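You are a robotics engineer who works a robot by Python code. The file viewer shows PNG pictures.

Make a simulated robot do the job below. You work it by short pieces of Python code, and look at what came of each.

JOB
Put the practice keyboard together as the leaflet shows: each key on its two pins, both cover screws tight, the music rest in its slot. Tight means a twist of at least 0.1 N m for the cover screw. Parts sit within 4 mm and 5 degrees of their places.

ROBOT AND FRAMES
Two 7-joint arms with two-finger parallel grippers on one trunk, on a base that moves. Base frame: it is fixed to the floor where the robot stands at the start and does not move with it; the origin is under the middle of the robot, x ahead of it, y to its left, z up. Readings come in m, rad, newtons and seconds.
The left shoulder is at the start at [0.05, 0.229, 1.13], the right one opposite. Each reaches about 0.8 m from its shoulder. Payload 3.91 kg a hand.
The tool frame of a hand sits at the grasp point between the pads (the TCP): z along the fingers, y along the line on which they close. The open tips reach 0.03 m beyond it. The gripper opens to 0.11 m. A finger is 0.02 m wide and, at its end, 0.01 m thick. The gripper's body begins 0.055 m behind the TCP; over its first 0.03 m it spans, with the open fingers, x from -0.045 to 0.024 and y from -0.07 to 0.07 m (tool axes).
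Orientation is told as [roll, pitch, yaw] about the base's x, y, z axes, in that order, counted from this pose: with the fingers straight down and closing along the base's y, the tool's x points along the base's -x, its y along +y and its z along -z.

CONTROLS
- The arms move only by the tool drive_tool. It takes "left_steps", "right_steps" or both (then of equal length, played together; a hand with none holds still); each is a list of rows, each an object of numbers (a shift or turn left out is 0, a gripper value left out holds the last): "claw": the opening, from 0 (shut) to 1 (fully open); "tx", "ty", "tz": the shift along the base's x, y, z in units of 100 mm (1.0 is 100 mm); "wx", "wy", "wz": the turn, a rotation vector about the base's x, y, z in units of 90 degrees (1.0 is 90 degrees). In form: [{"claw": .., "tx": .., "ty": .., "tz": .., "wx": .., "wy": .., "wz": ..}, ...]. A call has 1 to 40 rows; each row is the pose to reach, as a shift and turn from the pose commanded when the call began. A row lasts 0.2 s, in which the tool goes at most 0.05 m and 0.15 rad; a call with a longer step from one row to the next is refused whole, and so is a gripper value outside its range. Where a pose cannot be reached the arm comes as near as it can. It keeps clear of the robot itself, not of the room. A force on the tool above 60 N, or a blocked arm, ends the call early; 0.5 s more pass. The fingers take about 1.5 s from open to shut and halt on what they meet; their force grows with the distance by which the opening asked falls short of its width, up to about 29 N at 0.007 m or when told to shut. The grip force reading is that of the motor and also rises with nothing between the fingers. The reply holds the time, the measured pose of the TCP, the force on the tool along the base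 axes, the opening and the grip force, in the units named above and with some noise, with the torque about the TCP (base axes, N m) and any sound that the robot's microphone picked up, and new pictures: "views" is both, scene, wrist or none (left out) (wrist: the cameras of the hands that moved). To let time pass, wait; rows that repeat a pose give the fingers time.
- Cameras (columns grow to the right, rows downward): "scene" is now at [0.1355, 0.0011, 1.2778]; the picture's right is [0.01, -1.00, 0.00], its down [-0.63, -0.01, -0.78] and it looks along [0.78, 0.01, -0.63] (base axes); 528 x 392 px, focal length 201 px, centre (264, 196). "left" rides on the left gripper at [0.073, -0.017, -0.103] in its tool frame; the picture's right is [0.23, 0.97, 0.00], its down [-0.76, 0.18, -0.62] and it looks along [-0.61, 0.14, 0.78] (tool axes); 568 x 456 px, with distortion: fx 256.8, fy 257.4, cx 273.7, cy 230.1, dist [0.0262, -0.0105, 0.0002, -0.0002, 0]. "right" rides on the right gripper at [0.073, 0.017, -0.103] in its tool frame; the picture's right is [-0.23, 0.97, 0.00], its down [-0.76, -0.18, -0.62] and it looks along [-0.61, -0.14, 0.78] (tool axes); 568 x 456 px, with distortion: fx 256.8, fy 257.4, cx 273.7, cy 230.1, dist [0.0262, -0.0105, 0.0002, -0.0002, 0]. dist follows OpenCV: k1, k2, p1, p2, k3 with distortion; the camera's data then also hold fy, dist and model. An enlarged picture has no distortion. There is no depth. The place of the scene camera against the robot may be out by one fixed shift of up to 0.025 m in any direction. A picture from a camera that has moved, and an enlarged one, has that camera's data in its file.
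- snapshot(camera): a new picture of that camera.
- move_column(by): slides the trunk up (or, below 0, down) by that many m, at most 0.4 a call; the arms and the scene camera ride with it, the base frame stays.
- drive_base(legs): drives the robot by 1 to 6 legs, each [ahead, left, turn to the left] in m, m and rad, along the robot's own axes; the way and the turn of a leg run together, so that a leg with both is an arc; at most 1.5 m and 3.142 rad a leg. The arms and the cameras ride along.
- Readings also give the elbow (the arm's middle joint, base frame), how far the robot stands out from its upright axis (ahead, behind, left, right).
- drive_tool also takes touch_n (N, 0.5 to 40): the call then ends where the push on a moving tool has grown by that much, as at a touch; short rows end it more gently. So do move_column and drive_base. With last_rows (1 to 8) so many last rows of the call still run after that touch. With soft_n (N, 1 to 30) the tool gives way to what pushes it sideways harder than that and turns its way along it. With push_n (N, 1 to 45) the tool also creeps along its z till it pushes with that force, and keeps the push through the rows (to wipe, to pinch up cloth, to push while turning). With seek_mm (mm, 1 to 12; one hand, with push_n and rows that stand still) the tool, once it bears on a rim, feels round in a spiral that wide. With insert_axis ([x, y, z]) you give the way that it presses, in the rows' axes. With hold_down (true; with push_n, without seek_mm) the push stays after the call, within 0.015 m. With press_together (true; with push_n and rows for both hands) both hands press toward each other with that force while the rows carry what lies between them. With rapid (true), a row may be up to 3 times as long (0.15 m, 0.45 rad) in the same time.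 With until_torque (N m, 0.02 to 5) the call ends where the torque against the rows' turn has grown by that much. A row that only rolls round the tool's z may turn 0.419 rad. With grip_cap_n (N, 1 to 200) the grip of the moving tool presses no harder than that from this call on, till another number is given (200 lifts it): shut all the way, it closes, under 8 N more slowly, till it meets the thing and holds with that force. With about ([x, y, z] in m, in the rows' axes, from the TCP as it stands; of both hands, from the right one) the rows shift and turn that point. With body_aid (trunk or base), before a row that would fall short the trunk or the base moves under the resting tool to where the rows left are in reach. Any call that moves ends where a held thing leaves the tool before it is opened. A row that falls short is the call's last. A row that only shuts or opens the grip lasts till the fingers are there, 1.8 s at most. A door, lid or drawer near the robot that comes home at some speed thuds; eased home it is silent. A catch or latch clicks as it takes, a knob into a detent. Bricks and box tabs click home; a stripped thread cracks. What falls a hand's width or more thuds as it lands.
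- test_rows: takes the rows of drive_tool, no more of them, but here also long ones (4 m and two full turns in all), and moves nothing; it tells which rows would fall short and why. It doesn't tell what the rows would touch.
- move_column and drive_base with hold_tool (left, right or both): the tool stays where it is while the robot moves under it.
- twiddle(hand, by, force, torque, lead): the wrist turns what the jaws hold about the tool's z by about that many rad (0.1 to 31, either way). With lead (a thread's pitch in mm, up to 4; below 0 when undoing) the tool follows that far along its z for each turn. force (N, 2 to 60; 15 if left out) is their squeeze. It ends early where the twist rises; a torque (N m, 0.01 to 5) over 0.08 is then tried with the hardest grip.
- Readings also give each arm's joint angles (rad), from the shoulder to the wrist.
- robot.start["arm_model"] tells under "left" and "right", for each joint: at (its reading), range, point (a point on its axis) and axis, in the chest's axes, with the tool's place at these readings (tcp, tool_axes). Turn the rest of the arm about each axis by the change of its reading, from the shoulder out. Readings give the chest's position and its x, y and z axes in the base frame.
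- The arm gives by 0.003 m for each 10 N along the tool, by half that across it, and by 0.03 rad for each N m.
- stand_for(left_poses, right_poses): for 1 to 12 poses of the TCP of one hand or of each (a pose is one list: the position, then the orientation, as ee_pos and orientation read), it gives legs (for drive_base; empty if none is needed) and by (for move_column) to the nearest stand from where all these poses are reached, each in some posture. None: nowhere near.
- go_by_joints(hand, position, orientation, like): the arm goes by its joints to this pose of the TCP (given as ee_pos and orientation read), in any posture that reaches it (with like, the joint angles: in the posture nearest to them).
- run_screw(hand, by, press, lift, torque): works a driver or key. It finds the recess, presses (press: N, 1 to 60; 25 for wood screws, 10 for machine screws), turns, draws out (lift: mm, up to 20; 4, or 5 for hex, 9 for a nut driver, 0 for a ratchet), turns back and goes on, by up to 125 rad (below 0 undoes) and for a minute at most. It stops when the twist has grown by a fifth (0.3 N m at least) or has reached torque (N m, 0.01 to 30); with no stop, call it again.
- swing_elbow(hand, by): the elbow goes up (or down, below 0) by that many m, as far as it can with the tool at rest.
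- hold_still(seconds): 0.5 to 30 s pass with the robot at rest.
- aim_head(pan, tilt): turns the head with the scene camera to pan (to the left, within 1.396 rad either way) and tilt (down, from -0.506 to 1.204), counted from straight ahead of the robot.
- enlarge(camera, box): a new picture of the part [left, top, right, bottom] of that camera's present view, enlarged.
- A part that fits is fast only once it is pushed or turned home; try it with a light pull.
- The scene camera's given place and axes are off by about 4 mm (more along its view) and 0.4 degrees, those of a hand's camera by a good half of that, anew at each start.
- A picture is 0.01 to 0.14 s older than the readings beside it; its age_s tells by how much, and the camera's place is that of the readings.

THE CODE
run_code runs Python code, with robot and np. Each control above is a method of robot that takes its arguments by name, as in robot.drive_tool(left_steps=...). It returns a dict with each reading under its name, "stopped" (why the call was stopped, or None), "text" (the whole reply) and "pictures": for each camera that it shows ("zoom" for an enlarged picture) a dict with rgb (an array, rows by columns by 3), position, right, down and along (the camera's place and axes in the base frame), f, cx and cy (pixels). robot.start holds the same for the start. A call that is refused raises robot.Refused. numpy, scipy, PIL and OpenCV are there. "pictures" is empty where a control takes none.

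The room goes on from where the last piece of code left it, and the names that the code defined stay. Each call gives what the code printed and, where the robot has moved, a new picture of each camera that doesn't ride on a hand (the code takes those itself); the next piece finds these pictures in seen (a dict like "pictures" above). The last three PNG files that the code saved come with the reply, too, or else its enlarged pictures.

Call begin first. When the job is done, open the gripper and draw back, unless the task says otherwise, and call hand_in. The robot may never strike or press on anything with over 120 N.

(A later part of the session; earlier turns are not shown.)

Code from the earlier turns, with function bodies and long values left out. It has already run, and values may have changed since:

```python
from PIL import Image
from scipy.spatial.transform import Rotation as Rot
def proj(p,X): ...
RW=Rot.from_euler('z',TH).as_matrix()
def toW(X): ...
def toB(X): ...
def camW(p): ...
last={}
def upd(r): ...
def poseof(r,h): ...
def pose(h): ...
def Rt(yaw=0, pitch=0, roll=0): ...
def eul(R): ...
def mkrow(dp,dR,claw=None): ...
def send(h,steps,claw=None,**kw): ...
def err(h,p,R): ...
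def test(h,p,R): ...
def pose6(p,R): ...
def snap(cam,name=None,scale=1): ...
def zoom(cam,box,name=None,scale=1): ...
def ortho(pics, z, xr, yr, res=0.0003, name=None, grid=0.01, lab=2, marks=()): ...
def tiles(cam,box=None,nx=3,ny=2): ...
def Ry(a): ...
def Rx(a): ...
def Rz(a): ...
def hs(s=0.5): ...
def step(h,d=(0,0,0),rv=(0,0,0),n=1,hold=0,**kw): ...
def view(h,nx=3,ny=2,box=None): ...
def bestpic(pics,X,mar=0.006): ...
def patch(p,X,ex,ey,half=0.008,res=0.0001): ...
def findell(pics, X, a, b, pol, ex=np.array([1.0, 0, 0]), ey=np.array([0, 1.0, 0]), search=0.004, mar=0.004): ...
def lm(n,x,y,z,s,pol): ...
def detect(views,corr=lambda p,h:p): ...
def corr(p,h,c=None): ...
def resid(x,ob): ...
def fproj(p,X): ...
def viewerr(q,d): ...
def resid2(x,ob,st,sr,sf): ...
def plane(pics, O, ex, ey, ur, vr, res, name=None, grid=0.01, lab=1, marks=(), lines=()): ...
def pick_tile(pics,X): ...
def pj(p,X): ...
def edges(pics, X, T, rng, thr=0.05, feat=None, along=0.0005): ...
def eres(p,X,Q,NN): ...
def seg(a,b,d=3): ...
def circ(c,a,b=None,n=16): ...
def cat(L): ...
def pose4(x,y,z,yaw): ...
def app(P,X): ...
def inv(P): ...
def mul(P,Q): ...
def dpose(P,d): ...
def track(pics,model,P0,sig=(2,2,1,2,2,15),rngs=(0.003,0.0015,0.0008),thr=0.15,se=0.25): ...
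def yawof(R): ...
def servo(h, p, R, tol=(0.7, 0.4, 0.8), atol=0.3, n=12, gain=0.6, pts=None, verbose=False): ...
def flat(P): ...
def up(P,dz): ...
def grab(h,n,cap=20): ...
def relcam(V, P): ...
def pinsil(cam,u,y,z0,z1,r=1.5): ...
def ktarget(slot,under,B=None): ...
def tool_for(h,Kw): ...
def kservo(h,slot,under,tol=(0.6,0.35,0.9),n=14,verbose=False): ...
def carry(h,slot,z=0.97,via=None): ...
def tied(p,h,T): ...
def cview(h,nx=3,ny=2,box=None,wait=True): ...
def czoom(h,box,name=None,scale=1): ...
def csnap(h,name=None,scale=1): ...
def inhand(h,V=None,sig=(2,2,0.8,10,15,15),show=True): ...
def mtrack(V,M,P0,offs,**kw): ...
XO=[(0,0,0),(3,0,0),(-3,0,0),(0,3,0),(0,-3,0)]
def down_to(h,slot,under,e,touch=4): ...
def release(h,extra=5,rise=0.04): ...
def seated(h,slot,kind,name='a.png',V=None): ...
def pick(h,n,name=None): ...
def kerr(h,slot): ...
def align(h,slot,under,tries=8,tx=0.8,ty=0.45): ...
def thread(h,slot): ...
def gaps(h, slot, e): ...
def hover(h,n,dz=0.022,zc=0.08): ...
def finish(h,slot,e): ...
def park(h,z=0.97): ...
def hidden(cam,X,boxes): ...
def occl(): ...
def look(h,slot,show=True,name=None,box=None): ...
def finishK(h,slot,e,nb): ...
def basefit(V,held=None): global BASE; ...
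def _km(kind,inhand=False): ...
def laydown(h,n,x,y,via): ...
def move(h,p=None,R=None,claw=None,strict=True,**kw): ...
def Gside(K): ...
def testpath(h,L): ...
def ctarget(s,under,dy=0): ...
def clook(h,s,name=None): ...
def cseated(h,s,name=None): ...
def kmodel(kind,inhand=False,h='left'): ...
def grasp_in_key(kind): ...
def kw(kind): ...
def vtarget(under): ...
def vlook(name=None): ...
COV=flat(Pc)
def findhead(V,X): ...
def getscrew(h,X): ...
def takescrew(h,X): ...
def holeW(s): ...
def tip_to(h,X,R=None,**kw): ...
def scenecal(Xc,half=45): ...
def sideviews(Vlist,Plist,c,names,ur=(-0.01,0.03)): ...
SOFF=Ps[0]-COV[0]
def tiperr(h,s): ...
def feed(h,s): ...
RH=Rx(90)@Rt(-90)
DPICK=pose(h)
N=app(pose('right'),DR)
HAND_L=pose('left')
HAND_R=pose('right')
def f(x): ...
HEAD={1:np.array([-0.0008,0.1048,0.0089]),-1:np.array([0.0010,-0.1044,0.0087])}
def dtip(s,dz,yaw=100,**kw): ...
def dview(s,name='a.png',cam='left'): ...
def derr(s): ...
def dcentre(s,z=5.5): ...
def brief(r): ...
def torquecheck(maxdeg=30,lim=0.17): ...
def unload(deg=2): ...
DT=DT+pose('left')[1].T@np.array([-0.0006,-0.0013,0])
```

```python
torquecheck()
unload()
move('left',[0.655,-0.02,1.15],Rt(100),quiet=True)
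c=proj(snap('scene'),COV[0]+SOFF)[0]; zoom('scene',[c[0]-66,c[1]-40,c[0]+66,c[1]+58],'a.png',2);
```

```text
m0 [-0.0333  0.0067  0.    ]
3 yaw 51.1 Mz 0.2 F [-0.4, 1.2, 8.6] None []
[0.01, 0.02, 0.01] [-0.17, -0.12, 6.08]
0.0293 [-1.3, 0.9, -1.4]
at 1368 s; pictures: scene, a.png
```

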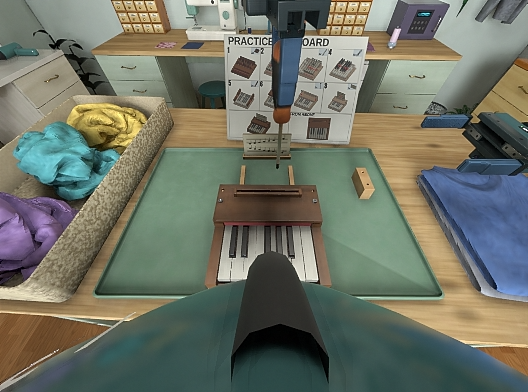

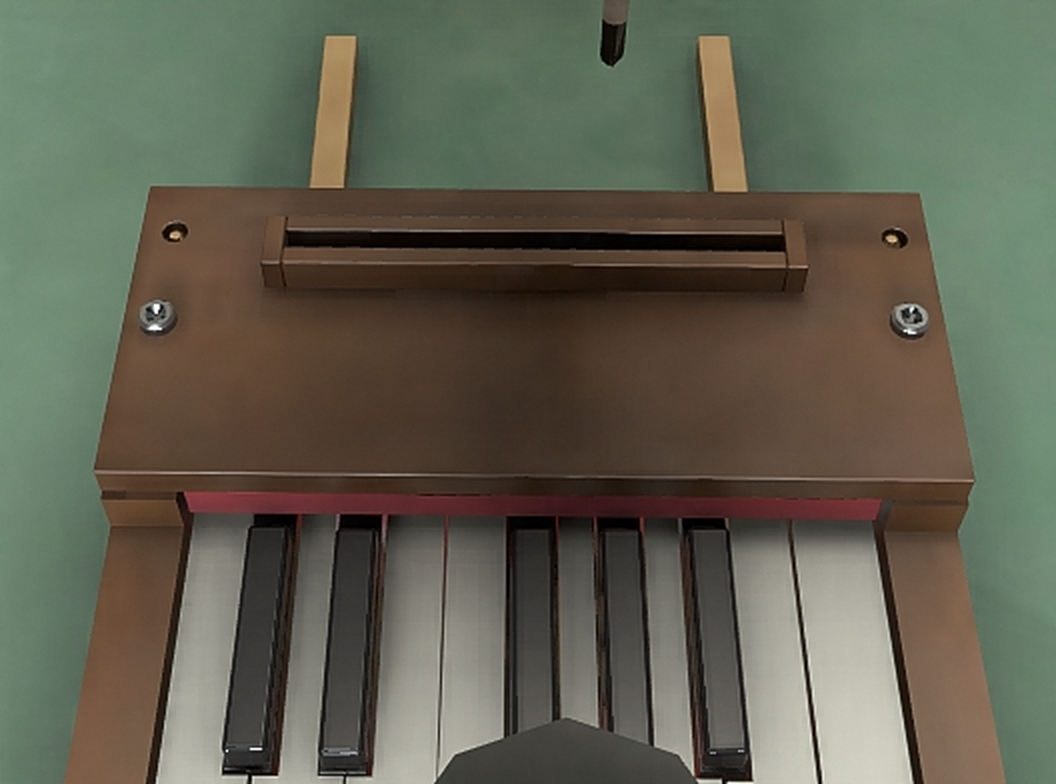

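```python
HEAD[1]=np.array([-0.0002,0.1046,0.0041])
dtip(1,0.03,yaw=143,quiet=True); dtip(1,0.006,yaw=143,v=0.005,quiet=True)
e=dcentre(1,4.5)
e=dview(1)
```

```text
tip [-0.45 -1.13  6.55] 157 [  0.17   0.06 143.01]
tip [-0.42  0.16  5.12] 157 [  0.17   0.06 143.12]
cams [0.0671 0.0747 0.2854] [-0.2655  0.0044  0.3615] 165 253 cover shift [ 1.6 -0.5 -0.7] [-0.1 -0.2 -0. ]
tip by hand cam [-0.4   0.05  5.14]
at 1375 s; pictures: scene, a.png
```

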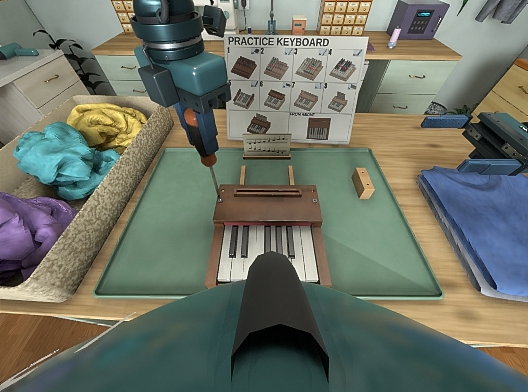

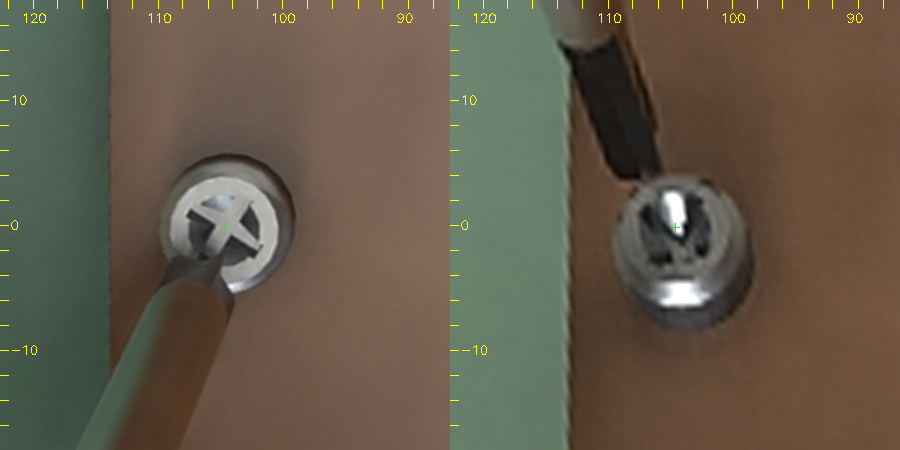

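```python
DT=DT+pose('left')[1].T@np.array([0,0.001,0])
r=step('left',(0.0003,-0.001,-0.011),n=10,touch_n=4); e=derr(1)
if e[2]<-3: torquecheck(maxdeg=15,lim=0.15)
e=derr(1)
```

```text
tip [ 0.67  0.49 -5.09] 168 [ -0.06  -0.17 143.12]
m0 [ 0.2633 -0.1167  0.03  ]
3 yaw 140.4 Mz 0.22 F [0.2, 1.4, 9.6] None []
tip [ 0.76  0.37 -5.19] 148 [ -0.29   0.17 140.26]
at 1381 s; pictures: scene, 3232_zoom.png, 3233_zoom.png, 3234_zoom.png
```

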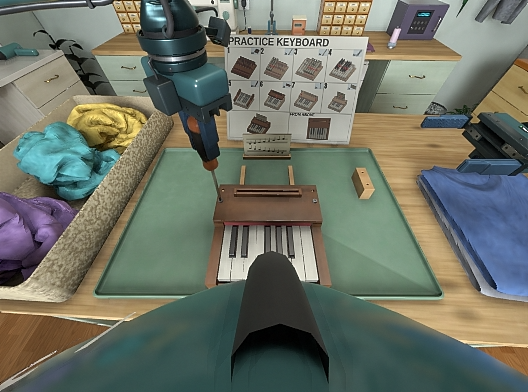

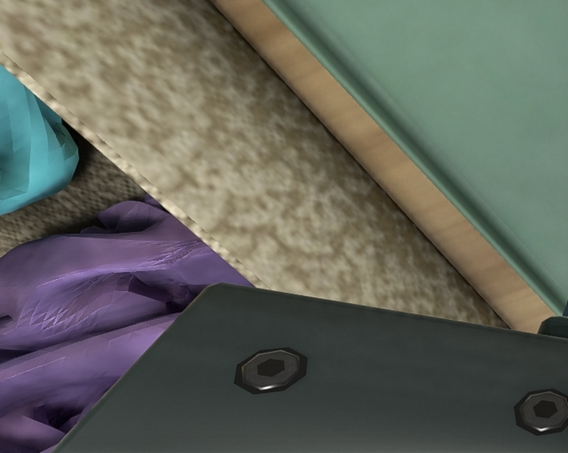

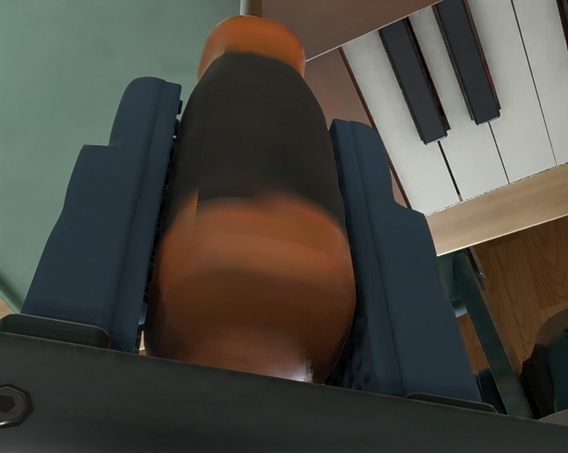

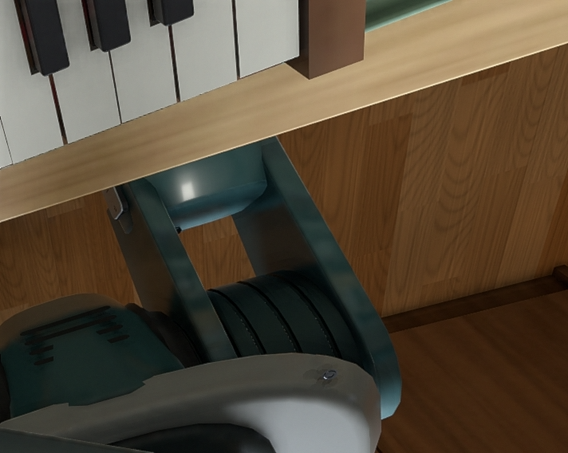

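```python
unload()
dz=0.012
move('left',HAND_L[0]+[0,0.05,0.05],Rt(170),quiet=True)
move('left',*up(HAND_L,dz),v=0.015,quiet=True); print(servo('left',*up(HAND_L,dz),tol=(1,1,1),n=4))
rel=mul(inv(HAND_L),HAND_R); TR=mul(pose('left'),rel); TR=(TR[0]+[-0.0005,0.0015,0],TR[1])
move('right',TR[0]+[0,-0.06,0],TR[1],claw=42/110,quiet=True)
r=move('right',*TR,v=0.008,touch_n=4); assert not r['stopped']
print(servo('right',*TR,tol=(0.7,0.8,0.9),n=8))
send('right',[(np.zeros(3),np.zeros(3))]*2,claw=0.0,grip_cap_n=200); hs(0.5)
print(last['right_opening'],last['right_grasp_force'],last['left_mean force'],last['right_mean force'],last['left_opening'])
uv=proj(snap('scene'),N+[0,0,dz])[0]; zoom('scene',[uv[0]-60,uv[1]-60,uv[0]+60,uv[1]+50],'a.png',1.6); csnap('right','b.png',1.2);
```

```text
[0.24, -0.08, 0.0] [0.61, 1.33, 6.41]
0.0293 [0.0, -0.6, -0.4]
(np.True_, 2, array([[-0.5559, -0.8838, -0.4   ]]))
right at [ 0.6587 -0.0708  1.0682] eul [ -3.04  87.09 -92.82] err [-0.1  0.9 -1.7] [-0.21  0.03  0.23] F [0.8, 0.0, -0.1] op 0.0423
(np.True_, 3, array([[ 0.1113,  0.0304, -0.5336]]))
0.026 28.9 [-2.36, -0.99, -1.12] [2.27, 0.68, -0.16] 0.0293
at 1398 s; pictures: scene, a.png, b.png
```

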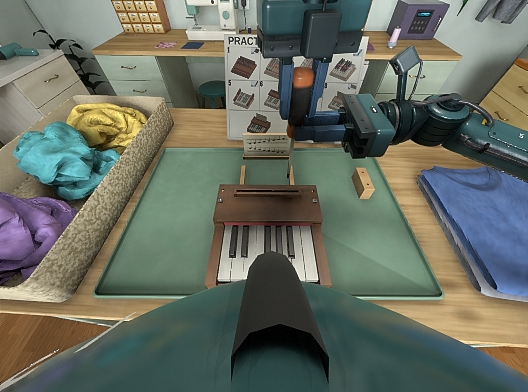

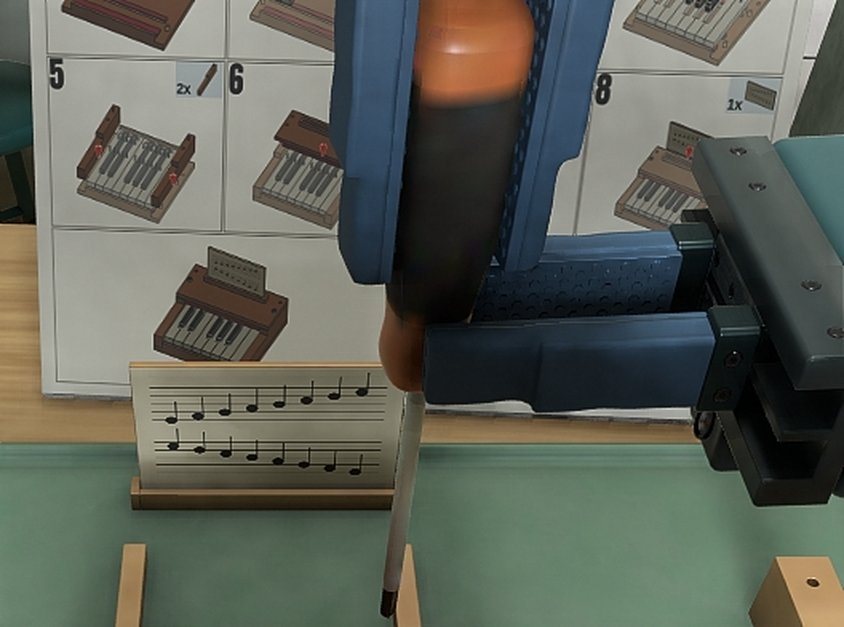

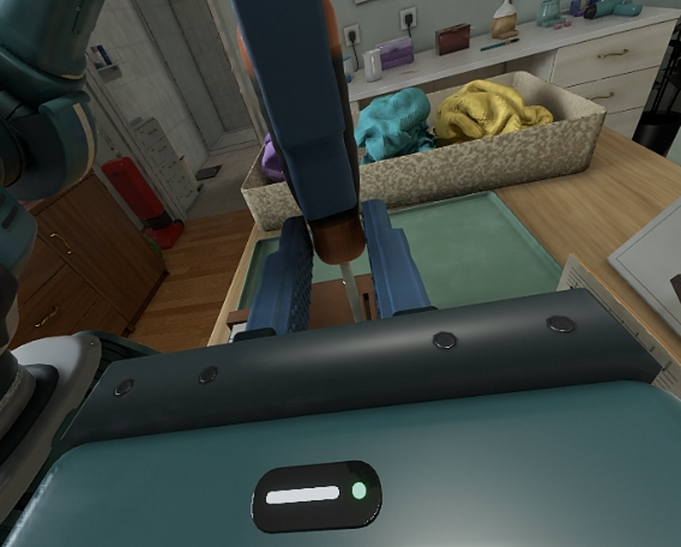

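```python
send('left',[(np.zeros(3),np.zeros(3))]*3,claw=0.42); hs(0.5); print(last['right_opening'],last['right_mean force'])
assert last['right_opening']>0.024
step('left',(0,0,0.09),n=8)
move('left',[0.62,0.22,1.19],Rt(150),quiet=True)
h='right'; T=pose(h); move(h,[0.66,-0.18,1.055],T[1],v=0.02,quiet=True)
move(h,[0.68,-0.22,1.06],Rt(-90),w=0.08,quiet=True)
move(h,[0.762,-0.305,1.0],Rt(0),w=0.1,quiet=True)
move(h,DPICK[0]+[0,0.001,0.045],Rt(-0.1),v=0.015,quiet=True); print(last['right_opening'])
V=cview(h,4,3); T=pose(h); ortho(V,T[0][2]-0.025,(0.66,0.83),(-0.36,-0.26),0.00022,'a.png',marks=[T[0]]);
zoom('scene',[335,130,425,215],'b.png',1.5);
```

```text
0.026 [0.24, 0.18, 0.01]
0.026
at 1417 s; pictures: scene, a.png, b.png
```

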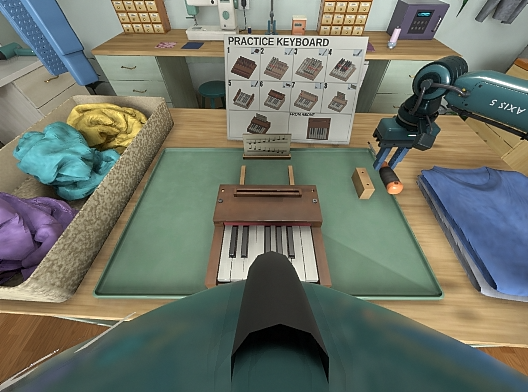

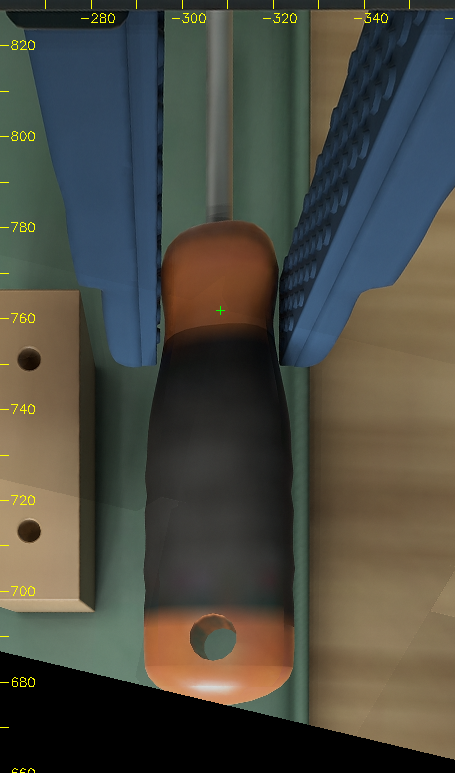

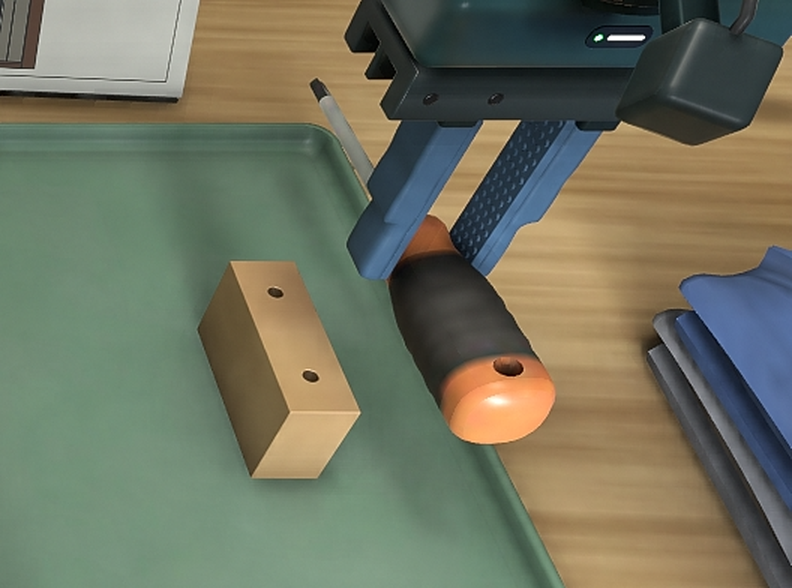

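```python
move(h,DPICK[0]+[0,0.0008,0.008],Rt(-0.1),v=0.008,touch_n=4)
r=move(h,DPICK[0]+[0,0.0008,-0.004],Rt(-0.1),v=0.0015,touch_n=2.5); hs(); print(last['right_mean force'],pose(h)[0]-DPICK[0])
assert pose(h)[0][2]-DPICK[0][2]<0.003
send(h,[(np.zeros(3),np.zeros(3))]*3,claw=31/110); hs(1.0); step(h,(0,0,0.025),n=6); step(h,(0,0,0.09),n=4)
V=cview(h,4,3); ortho(V,0.842,(0.66,0.90),(-0.36,-0.24),0.0003,'b.png')
move(h,[0.80,-0.15,1.03],Rt(-90),claw=0.2,quiet=True)
G=(np.array([0.864,-0.003,1.0]),Rt(-90)); print(testpath(h,[G,up(G,-0.075)]))
print(testpath('left',[([0.75,0.1,1.05],Rt(90)),(G[0],Rt(90)),(G[0]-[0,0,0.075],Rt(90))]))
```

```text
right at [ 0.7614 -0.3086  0.8734] eul [-0.23  0.17  0.  ] err [-0.7 -0.2 -0.1] [-0.23  0.17  0.1 ] F [0.0, -0.5, -0.5] op 0.026
STOP stopped in row 9 (right hand): the force on the tool changed by as much as was asked; the commanded pose now lies on the row's line, as far along as the tool got
right at [ 0.7615 -0.3075  0.8656] eul [-0.17  0.17  0.  ] err [-0.6  0.8  4.1] [-0.17  0.17  0.1 ] F [-0.3, 0.2, 0.9] op 0.026
[0.34, 0.17, 0.02] [-0.0005  0.0016  0.0001]
right hand would fall short: row 1, 2 (row 1: the arm is stretched; short by 0.003 m and 0.0 rad; another posture of the arm reaches the last pose; with body_aid the robot looks for a place from which the rows are in reach)
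left hand would fall short: row 2, 3 (row 2: the arm is stretched; short by 0.006 m and 0.0 rad; no clear posture reaches the last pose from here; it does with the base 0.1 m ahead and 0.0 to the left; it does with the tool turned by [0.14, -0.506, 0.0] rad about the base axes; with body_aid the robot looks for a place from which the rows are in reach)
at 1431 s; pictures: scene, b.png
```

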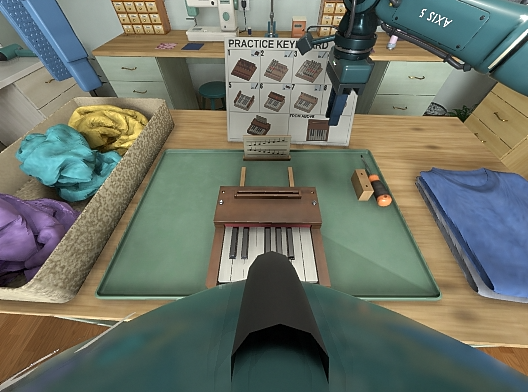

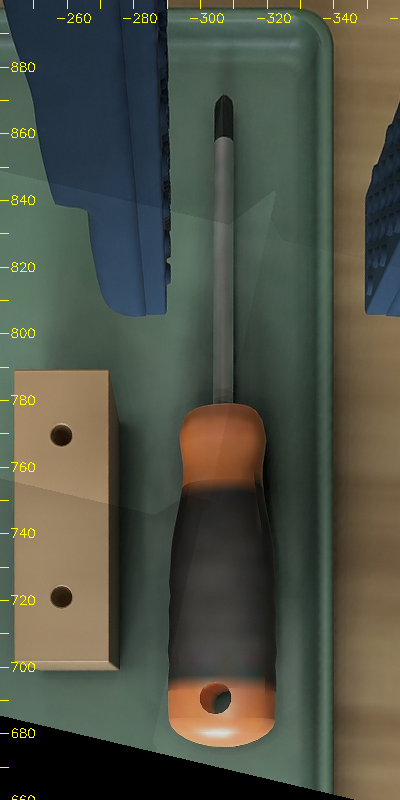

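```python
r=upd(robot.drive_base(legs=[[0.04,0,0]])); print(r['stopped'],toW(r['chest position']))
G=(np.array([0.864,-0.003,0.928]),Rt(-90)); print(testpath(h,[up(G,0.09),G]))
move(h,*up(G,0.08),claw=0.18,quiet=True); move(h,*up(G,0.04),v=0.01,quiet=True)
V=cview(h,4,3); print(V[0]['position'],pose(h)[0])
ortho(V,0.9187,(0.84,0.89),(-0.02,0.09),0.0001,'a.png',grid=0.005);
```

```text
None [0.2852 0.0006 1.1441]
every row is in reach
[0.8782 0.0739 1.0705] [ 0.8646 -0.0025  0.9669]
at 1436 s; pictures: scene, a.png
```

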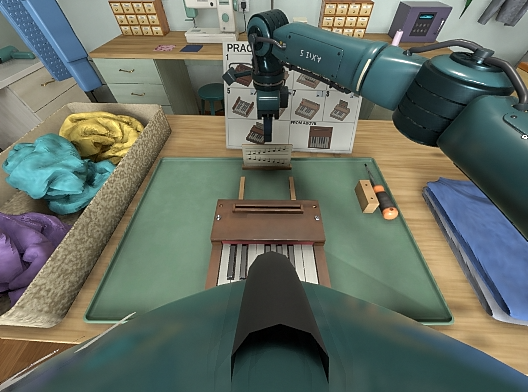

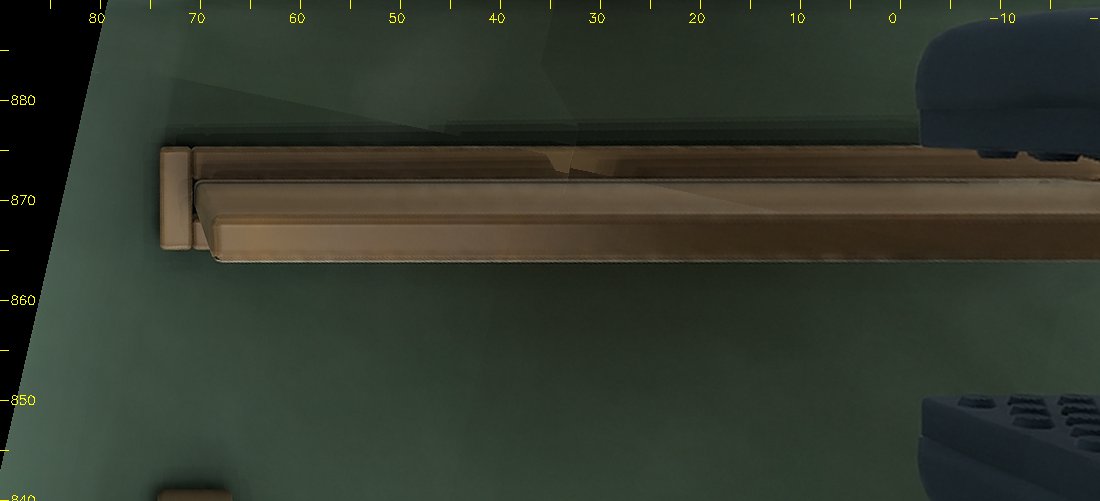

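```python
RM=cat([seg((2.35,14,-0.4),(2.35,66,-0.4),2),seg((-2.35,14,-0.4),(-2.35,66,-0.4),2),seg((-1.5,69,-0.4),(1.5,69,-0.4),0.4)])
RP,i=track(V,RM,pose4(.8662,-.0003,.9187,0),sig=(1,1,0.05,.1,.1,10),rngs=(0.001,0.0008)); print(RP[0],i['d'].round(2),i['n'],i['N'])
RP=flat(RP); G=mul(RP,(np.array([0,0,0.010]),Rt(-90)))
r=move(h,*G,v=0.005,touch_n=4); assert not r['stopped']
print(servo(h,*G,tol=(0.4,1.0,1.5),atol=0.3,n=12))
send(h,[(np.zeros(3),np.zeros(3))]*2,claw=0.0,grip_cap_n=200); hs(0.5); print(last[h+'_opening'],last[h+'_grasp_force'],last[h+'_mean force'])
RK=mul(inv(pose(h)),RP)
r=step(h,(0,0,0.02),n=10,touch_n=5); hs(); print(last[h+'_mean force'])
r=step(h,(0,0,0.02),n=4); 
V=cview(h,4,3); T=pose(h); P,i=track(V,RM,mul(T,RK),sig=(1.5,1.5,0.05,.1,.1,10),rngs=(0.0015,0.001,0.0008)); print(i['d'].round(2),i['n'],i['N']); RK=mul(inv(T),P); print(RK[0]*1000)
ortho(relcam(V,P),0,(-0.02,0.02),(0.0,0.09),0.0001,'a.png',grid=0.005,marks=[[0,0.069,0]])
c=proj(snap('scene'),P[0]+SOFF-[0,0,0.05])[0]; zoom('scene',[c[0]-44,c[1]-33,c[0]+44,c[1]+33],'b.png',1.6);
```

```text
[ 0.8662 -0.0004  0.9187] [ 0.   -0.08  0.    0.    0.    1.  ] 56 59
right at [ 0.8649 -0.0019  0.9298] eul [  0.     0.11 -90.18] err [-1.3 -1.5  1.1] [ 0.11 -0.   -0.24] F [0.6, 0.7, 0.6] op 0.0203
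(np.True_, 4, array([[ 0.1139, -0.6286, -0.7005]]))
0.0039 28.6 [-1.27, -0.49, 0.03]
[0.1, -0.45, -0.71]
[ 0.27 -0.45  0.    0.    0.    1.29] 53 59
[0.0971 0.758  9.1945]
at 1446 s; pictures: scene, a.png, b.png
```

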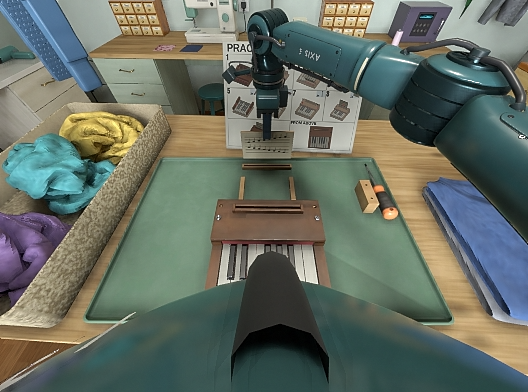

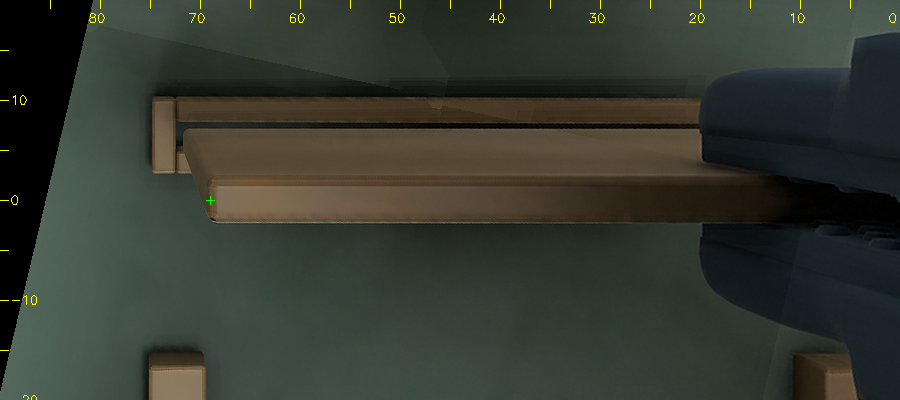

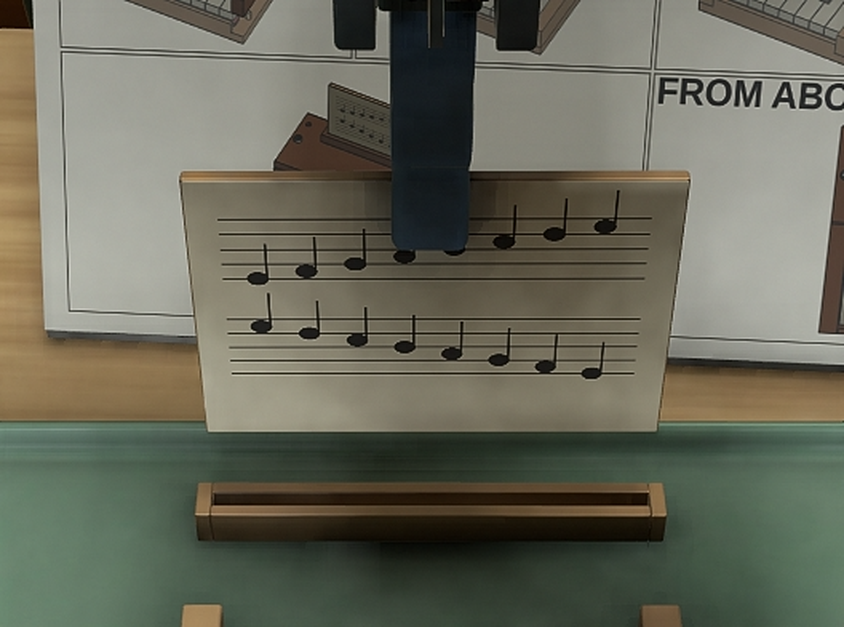

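```python
RHt=0.092
RB=np.array([[0,0.069,-RHt],[0,-0.069,-RHt]])
def rtarget(gap): return mul(mul(COV,(np.array([0.02005,0,0.011+RHt+gap/1000]),np.eye(3))),inv(RK))
def rlook(name=None):
    global COV
    V=cview(h); P,j=mtrack(V,kmodel('V'),COV,XO,sig=(2,2,1,2,2,6))
    if j['n']>70: COV=flat(P)
    T=pose(h); K,i=track(V,RM,mul(T,RK),sig=(1,1,0.05,.1,.1,10),rngs=(0.001,0.0008))
    e=(app(inv(P),app(mul(T,RK),RB))-np.array([[0.02005,0.069,0.011],[0.02005,-0.069,0.011]]))*1000
    print(e.round(2).tolist(),'n',j['n'],'slip',i['d'][[0,1,5]].round(1),'F',last[h+'_mean force'],'yaw',round(yawof(P[1]),2))
    if name:
        uv=proj(csnap(h),app(P,[0.02,0.055,0.011]))[0]; Z=czoom(h,[uv[0]-60,max(0,uv[1]-48),uv[0]+60,max(0,uv[1]-48)+96])
        ortho(relcam([Z],P),0.011,(0.0,0.04),(0.025,0.085),0.00007,name,grid=0.002,lab=5,marks=[[0.02005,0.07,0],[0.02305,0.05,0],[0.01705,0.05,0]])
    return e
p,R=pose(h); move(h,[p[0],p[1],1.035],R,quiet=True)
T=rtarget(10); move(h,T[0]+[-0.012,0,0.016],T[1],v=0.02,quiet=True)
e=rlook('b.png')
move(h,*rtarget(5),v=0.004,touch_n=3)
e=rlook('a.png')
```

```text
[[-12.7, 0.42, 26.72], [-13.29, 0.42, 26.51]] n 122 slip [0.  0.  1.2] F [-0.05, 0.04, -0.55] yaw -0.48
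right at [ 0.6586 -0.003   1.0126] eul [ -0.52   0.29 -90.13] err [ 0.5 -1.3 -0.8] [ 0.   -0.06  0.39] F [-0.5, -0.1, -0.2] op 0.0039
[[-0.86, -4.23, 4.77], [-0.46, -4.23, 4.63]] n 111 slip [-0.   0.   0.7] F [0.17, -0.02, -0.4] yaw -0.26
at 1454 s; pictures: scene, b.png, a.png
```

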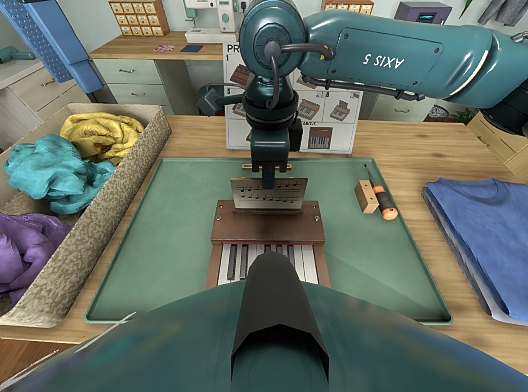

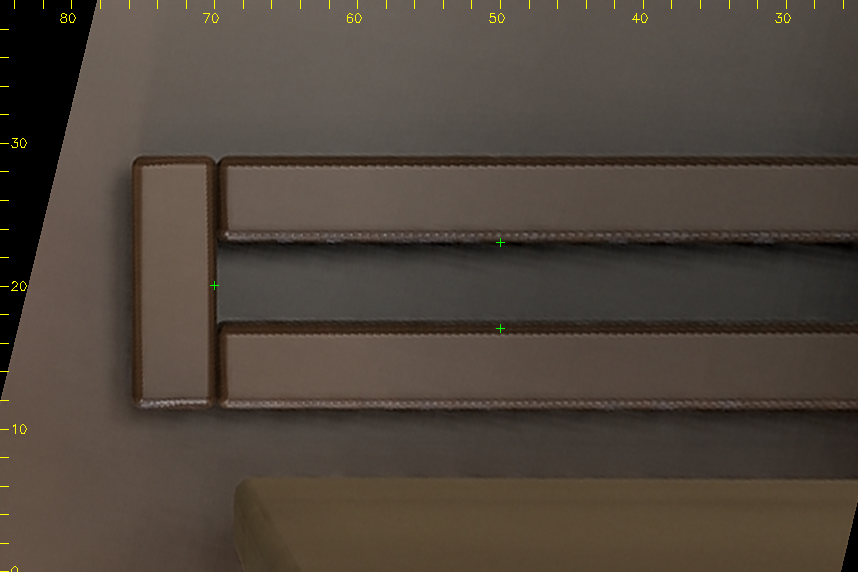

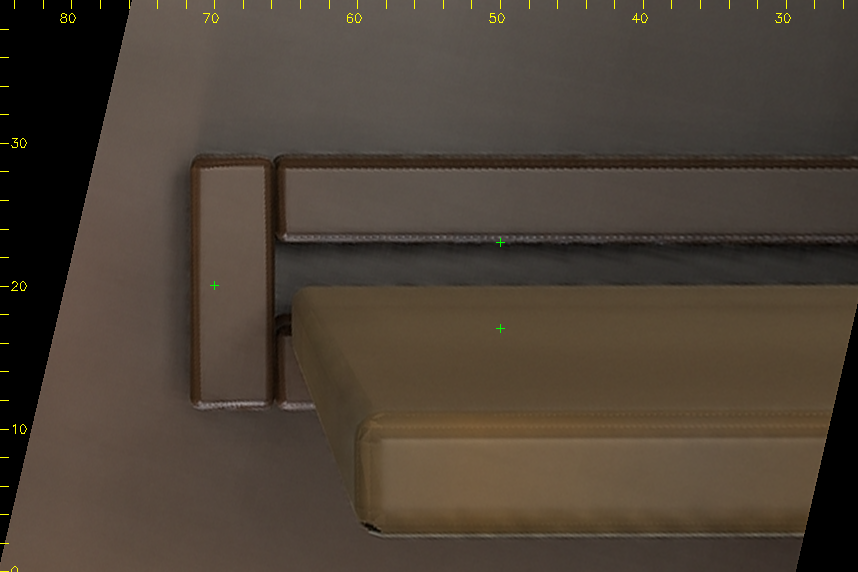

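```python
FM=cat([seg((49.5,0,0),(49.5,75,0),3),seg((-49.3,0,0),(-49.3,100,0),3),seg((29.1,20,10.5),(29.1,68,10.5),2),seg((12.5,75.8,10.5),(28,75.8,10.5),1),seg((23.0,20,10.5),(23.0,62,10.5),2),seg((11.3,71,10.5),(11.3,75,10.5),1)])
FOOT=cat([seg((2.35,14,-91.5),(2.35,66,-91.5),2),seg((-0.5,69,-91.5),(1.5,69,-91.5),0.3)])
COV=pose4(COV[0][0],COV[0][1]-0.004,COV[0][2],-0.35)
def rlook(name=None,foot=True):
    global COV,RF
    V=cview(h,4,3); P,j=mtrack(V,FM,COV,[(0,0,0),(0,1.5,0),(0,-1.5,0),(1.5,0,0),(-1.5,0,0)],sig=(2,2,1,1,1,6),rngs=(0.0015,0.001,0.0007))
    nend=int((abs(j['r'])<0.25)[j['ID']==3].sum())
    if j['n']>60 and nend>6: COV=flat(P)
    T=pose(h); inf=''
    if foot:
        K,i=track(V,FOOT,mul(T,RF),sig=(2,2,0.05,.1,.1,5),rngs=(0.002,0.001,0.0007),thr=0.08); inf=(i['d'][[0,1,5]].round(2),i['n'],i['N'])
        if i['n']>15: RF=mul(inv(T),K)
    e=(app(inv(P),app(mul(T,RF),RB))-np.array([[0.02025,0.069,0.011],[0.02025,-0.069,0.011]]))*1000
    print(e.round(2).tolist(),'n',j['n'],nend,'foot',inf,'F',last[h+'_mean force'],'yaw',round(yawof(P[1]),2))
    if name:
        ortho(relcam(V,P),0.011,(0.0,0.04),(0.015,0.085),0.00008,name,grid=0.002,lab=5,marks=[[0.02025,0.07,0],[0.023,0.05,0],[0.0175,0.05,0]])
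    return e
RF=RK
e=rlook(); e=rlook('a.png'); print(RF[0]*1000,RK[0]*1000)
```

```text
[[0.72, -0.29, 5.52], [0.95, -0.29, 5.51]] n 100 14 foot (array([ 1.63,  1.09, -2.29]), 32, 32) F [-0.06, -0.1, -0.16] yaw -0.32
[[0.77, 2.28, 5.58], [0.82, 2.28, 5.58]] n 100 15 foot (array([-0.02,  0.6 , -1.25]), 32, 32) F [0.04, 0.26, -0.62] yaw -0.32
[1.7933 2.3632 9.1886] [0.0971 0.758  9.1945]
at 1455 s; pictures: scene, a.png
```

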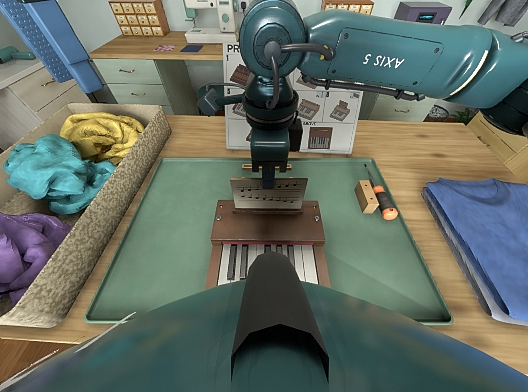

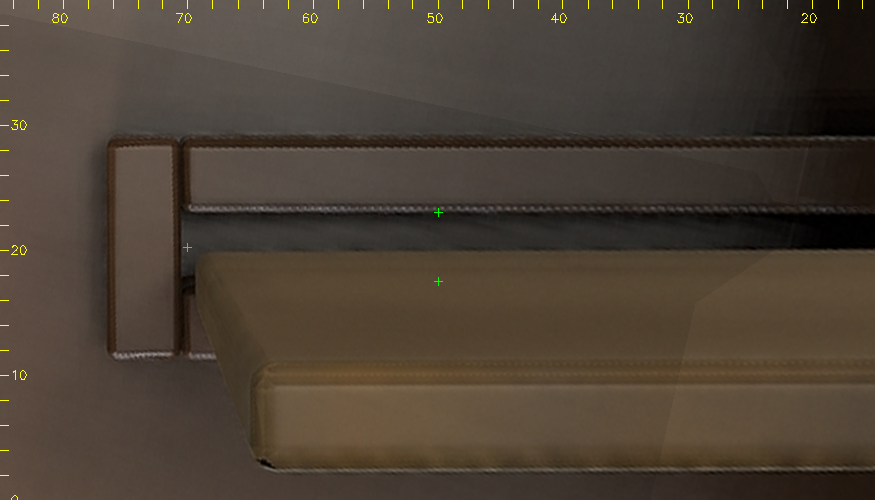

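```python
# foot pose in the cover frame as read from the picture
Kc=(np.array([0.02025-0.00215,-0.0001+0.0003,0.011+0.0055+RHt]),Rz(0.15))
RF=mul(inv(pose(h)),mul(COV,Kc)); RK0=RK; RK=RF
e=rlook(foot=False)
def rcentre(gap,tries=8,tx=0.35):
    global e
    for k in range(tries):
        if abs(e[:,0]).max()<tx and abs(e[0,1])<0.6 and e[:,2].mean()<gap+1.2: return True
        yaw=np.degrees((e[1,0]-e[0,0])/138)
        step(h,np.array([-e[:,0].mean(),-e[0,1],gap-e[:,2].mean()])/1000*0.7,(0,0,-0.7*yaw),n=3,touch_n=3); e=rlook(foot=False)
    return False
print(rcentre(3.0)); e=rlook('a.png',foot=False)
```

```text
[[-2.34, 0.19, 5.48], [-1.98, 0.19, 5.48]] n 98 15 foot  F [-0.4, 0.03, -0.25] yaw -0.32
[[-1.25, 0.17, 4.23], [-0.86, 0.17, 4.23]] n 100 15 foot  F [0.0, 0.13, -0.67] yaw -0.33
[[0.79, 0.11, 3.65], [0.22, 0.11, 3.64]] n 59 15 foot  F [-0.08, 0.07, -0.4] yaw -0.56
[[0.72, 0.1, 4.67], [0.99, 0.1, 4.65]] n 81 15 foot  F [-0.06, -0.45, -0.35] yaw -0.45
STOP stopped in row 3 (right hand): the force on the tool changed by as much as was asked; the commanded pose now lies on the row's line, as far along as the tool got
[[-0.9, -2.53, 2.7], [-0.37, -2.53, 2.7]] n 101 15 foot  F [-0.22, 0.01, 0.01] yaw -0.56
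[[-0.42, 0.91, 2.43], [-1.0, 0.91, 2.56]] n 92 15 foot  F [-0.11, 0.28, 0.21] yaw -0.62
[[-0.37, 0.9, 2.74], [-0.92, 0.9, 2.87]] n 100 15 foot  F [-0.07, -0.07, -0.73] yaw -0.63
[[0.15, -0.11, 3.25], [0.97, -0.1, 3.39]] n 72 15 foot  F [-0.57, 0.07, -0.33] yaw -0.74
[[0.16, -0.79, 3.18], [1.27, -0.79, 3.32]] n 83 13 foot  F [-0.29, 0.93, -0.4] yaw -0.86
False
[[0.11, -0.08, 3.08], [1.2, -0.07, 3.21]] n 82 15 foot  F [-0.33, 0.15, -0.54] yaw -0.85
at 1467 s; pictures: scene, a.png
```

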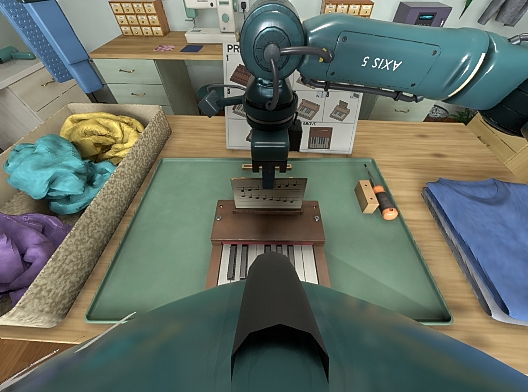

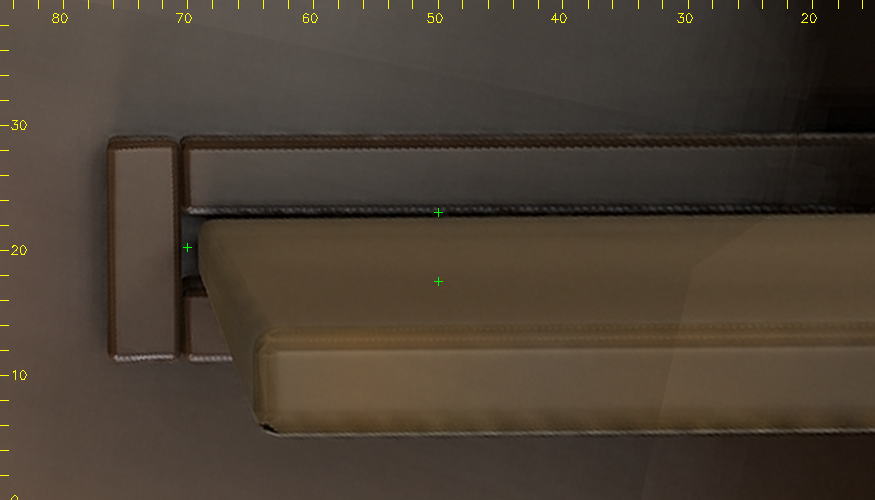

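```python
COV=pose4(*COV[0],-0.45); z0=pose(h)[0][2]
r=step(h,(-0.0001,0.0003,-0.007),n=8,touch_n=3); hs(); print((pose(h)[0][2]-z0)*1000,last['right_mean force'],last['right_moment'])
e=rlook('a.png',foot=False)
c=proj(snap('scene'),COV[0]+SOFF+[0.02,0,0.03])[0]; zoom('scene',[c[0]-50,c[1]-36,c[0]+50,c[1]+36],'b.png',1.8);
```

```text
STOP stopped in row 2 (right hand): the force on the tool changed by as much as was asked; the commanded pose now lies on the row's line, as far along as the tool got
-1.000000000000112 [-0.32, -0.23, 0.06] [-0.01, 0.01, -0.02]
[[0.31, -0.02, 1.85], [1.01, -0.02, 1.98]] n 88 15 foot  F [-0.18, 0.12, 0.05] yaw -0.69
at 1469 s; pictures: scene, a.png, b.png
```

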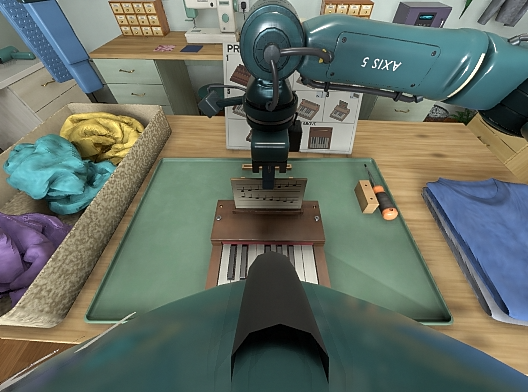

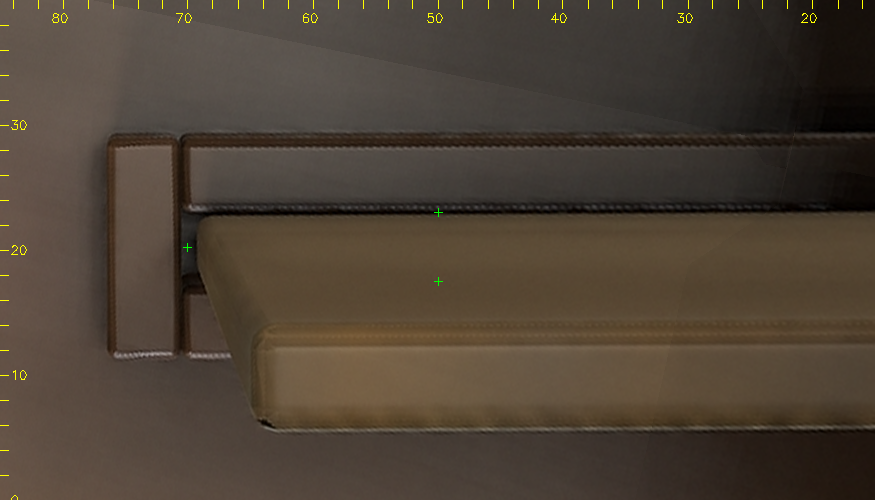

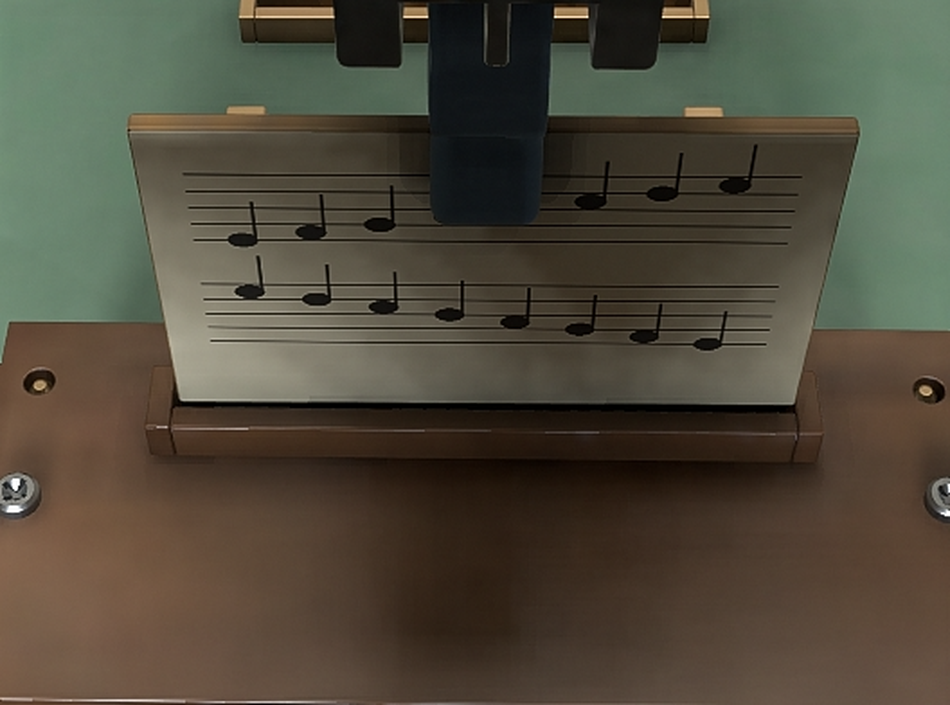

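```python
def frontview(name):
    c=proj(snap('scene'),COV[0]+SOFF+[0.02,0,0.011])[0]
    Z=zoom('scene',[c[0]-44,c[1]-33,c[0]+44,c[1]+33]); im=Z['rgb'][150:250]
    im=(255*(im/255.)**0.6).astype(np.uint8)
    Image.fromarray(im).resize((1320,400),Image.BICUBIC).save(name)
T0=pose(h); tgt=(T0[0]+[-0.0007,0,0.001],Rz(-0.45)@T0[1]); pts=app(RF,RB)
step(h,(0,0,0.0015),n=2); step(h,(-0.0007,0,0),(0,0,-0.45),n=4)
for k in range(6):
    d=(app(pose(h),pts)-app(tgt,pts))*1000; print(d.round(2).tolist())
    if abs(d[:,0]).max()<0.35 and abs(d[0,1])<0.6: break
    step(h,np.array([-d[:,0].mean(),-d[0,1],0.8-d[:,2].mean()])/1000*0.6,(0,0,-0.6*np.degrees((d[1,0]-d[0,0])/138)),n=3,touch_n=3)
e=rlook('a.png',foot=False); frontview('b.png')
```

```text
[[1.07, 0.48, -0.16], [1.32, 0.48, -0.44]]
[[-0.39, 0.47, 1.14], [-0.13, 0.47, 0.86]]
[[1.15, -0.92, 0.9], [-0.25, -0.9, 0.9]]
[[0.12, 0.53, 2.81], [0.38, 0.53, 2.39]]
[[-0.23, 0.49, -0.1], [-0.39, 0.49, -0.1]]
[[-0.85, -0.1, 0.84], [-0.6, -0.11, 0.56]]
[[-0.81, -0.07, 3.92], [-1.14, -0.07, 3.78]] n 95 15 foot  F [-0.31, -0.06, -0.67] yaw -0.61
at 1476 s; pictures: scene, a.png, b.png
```

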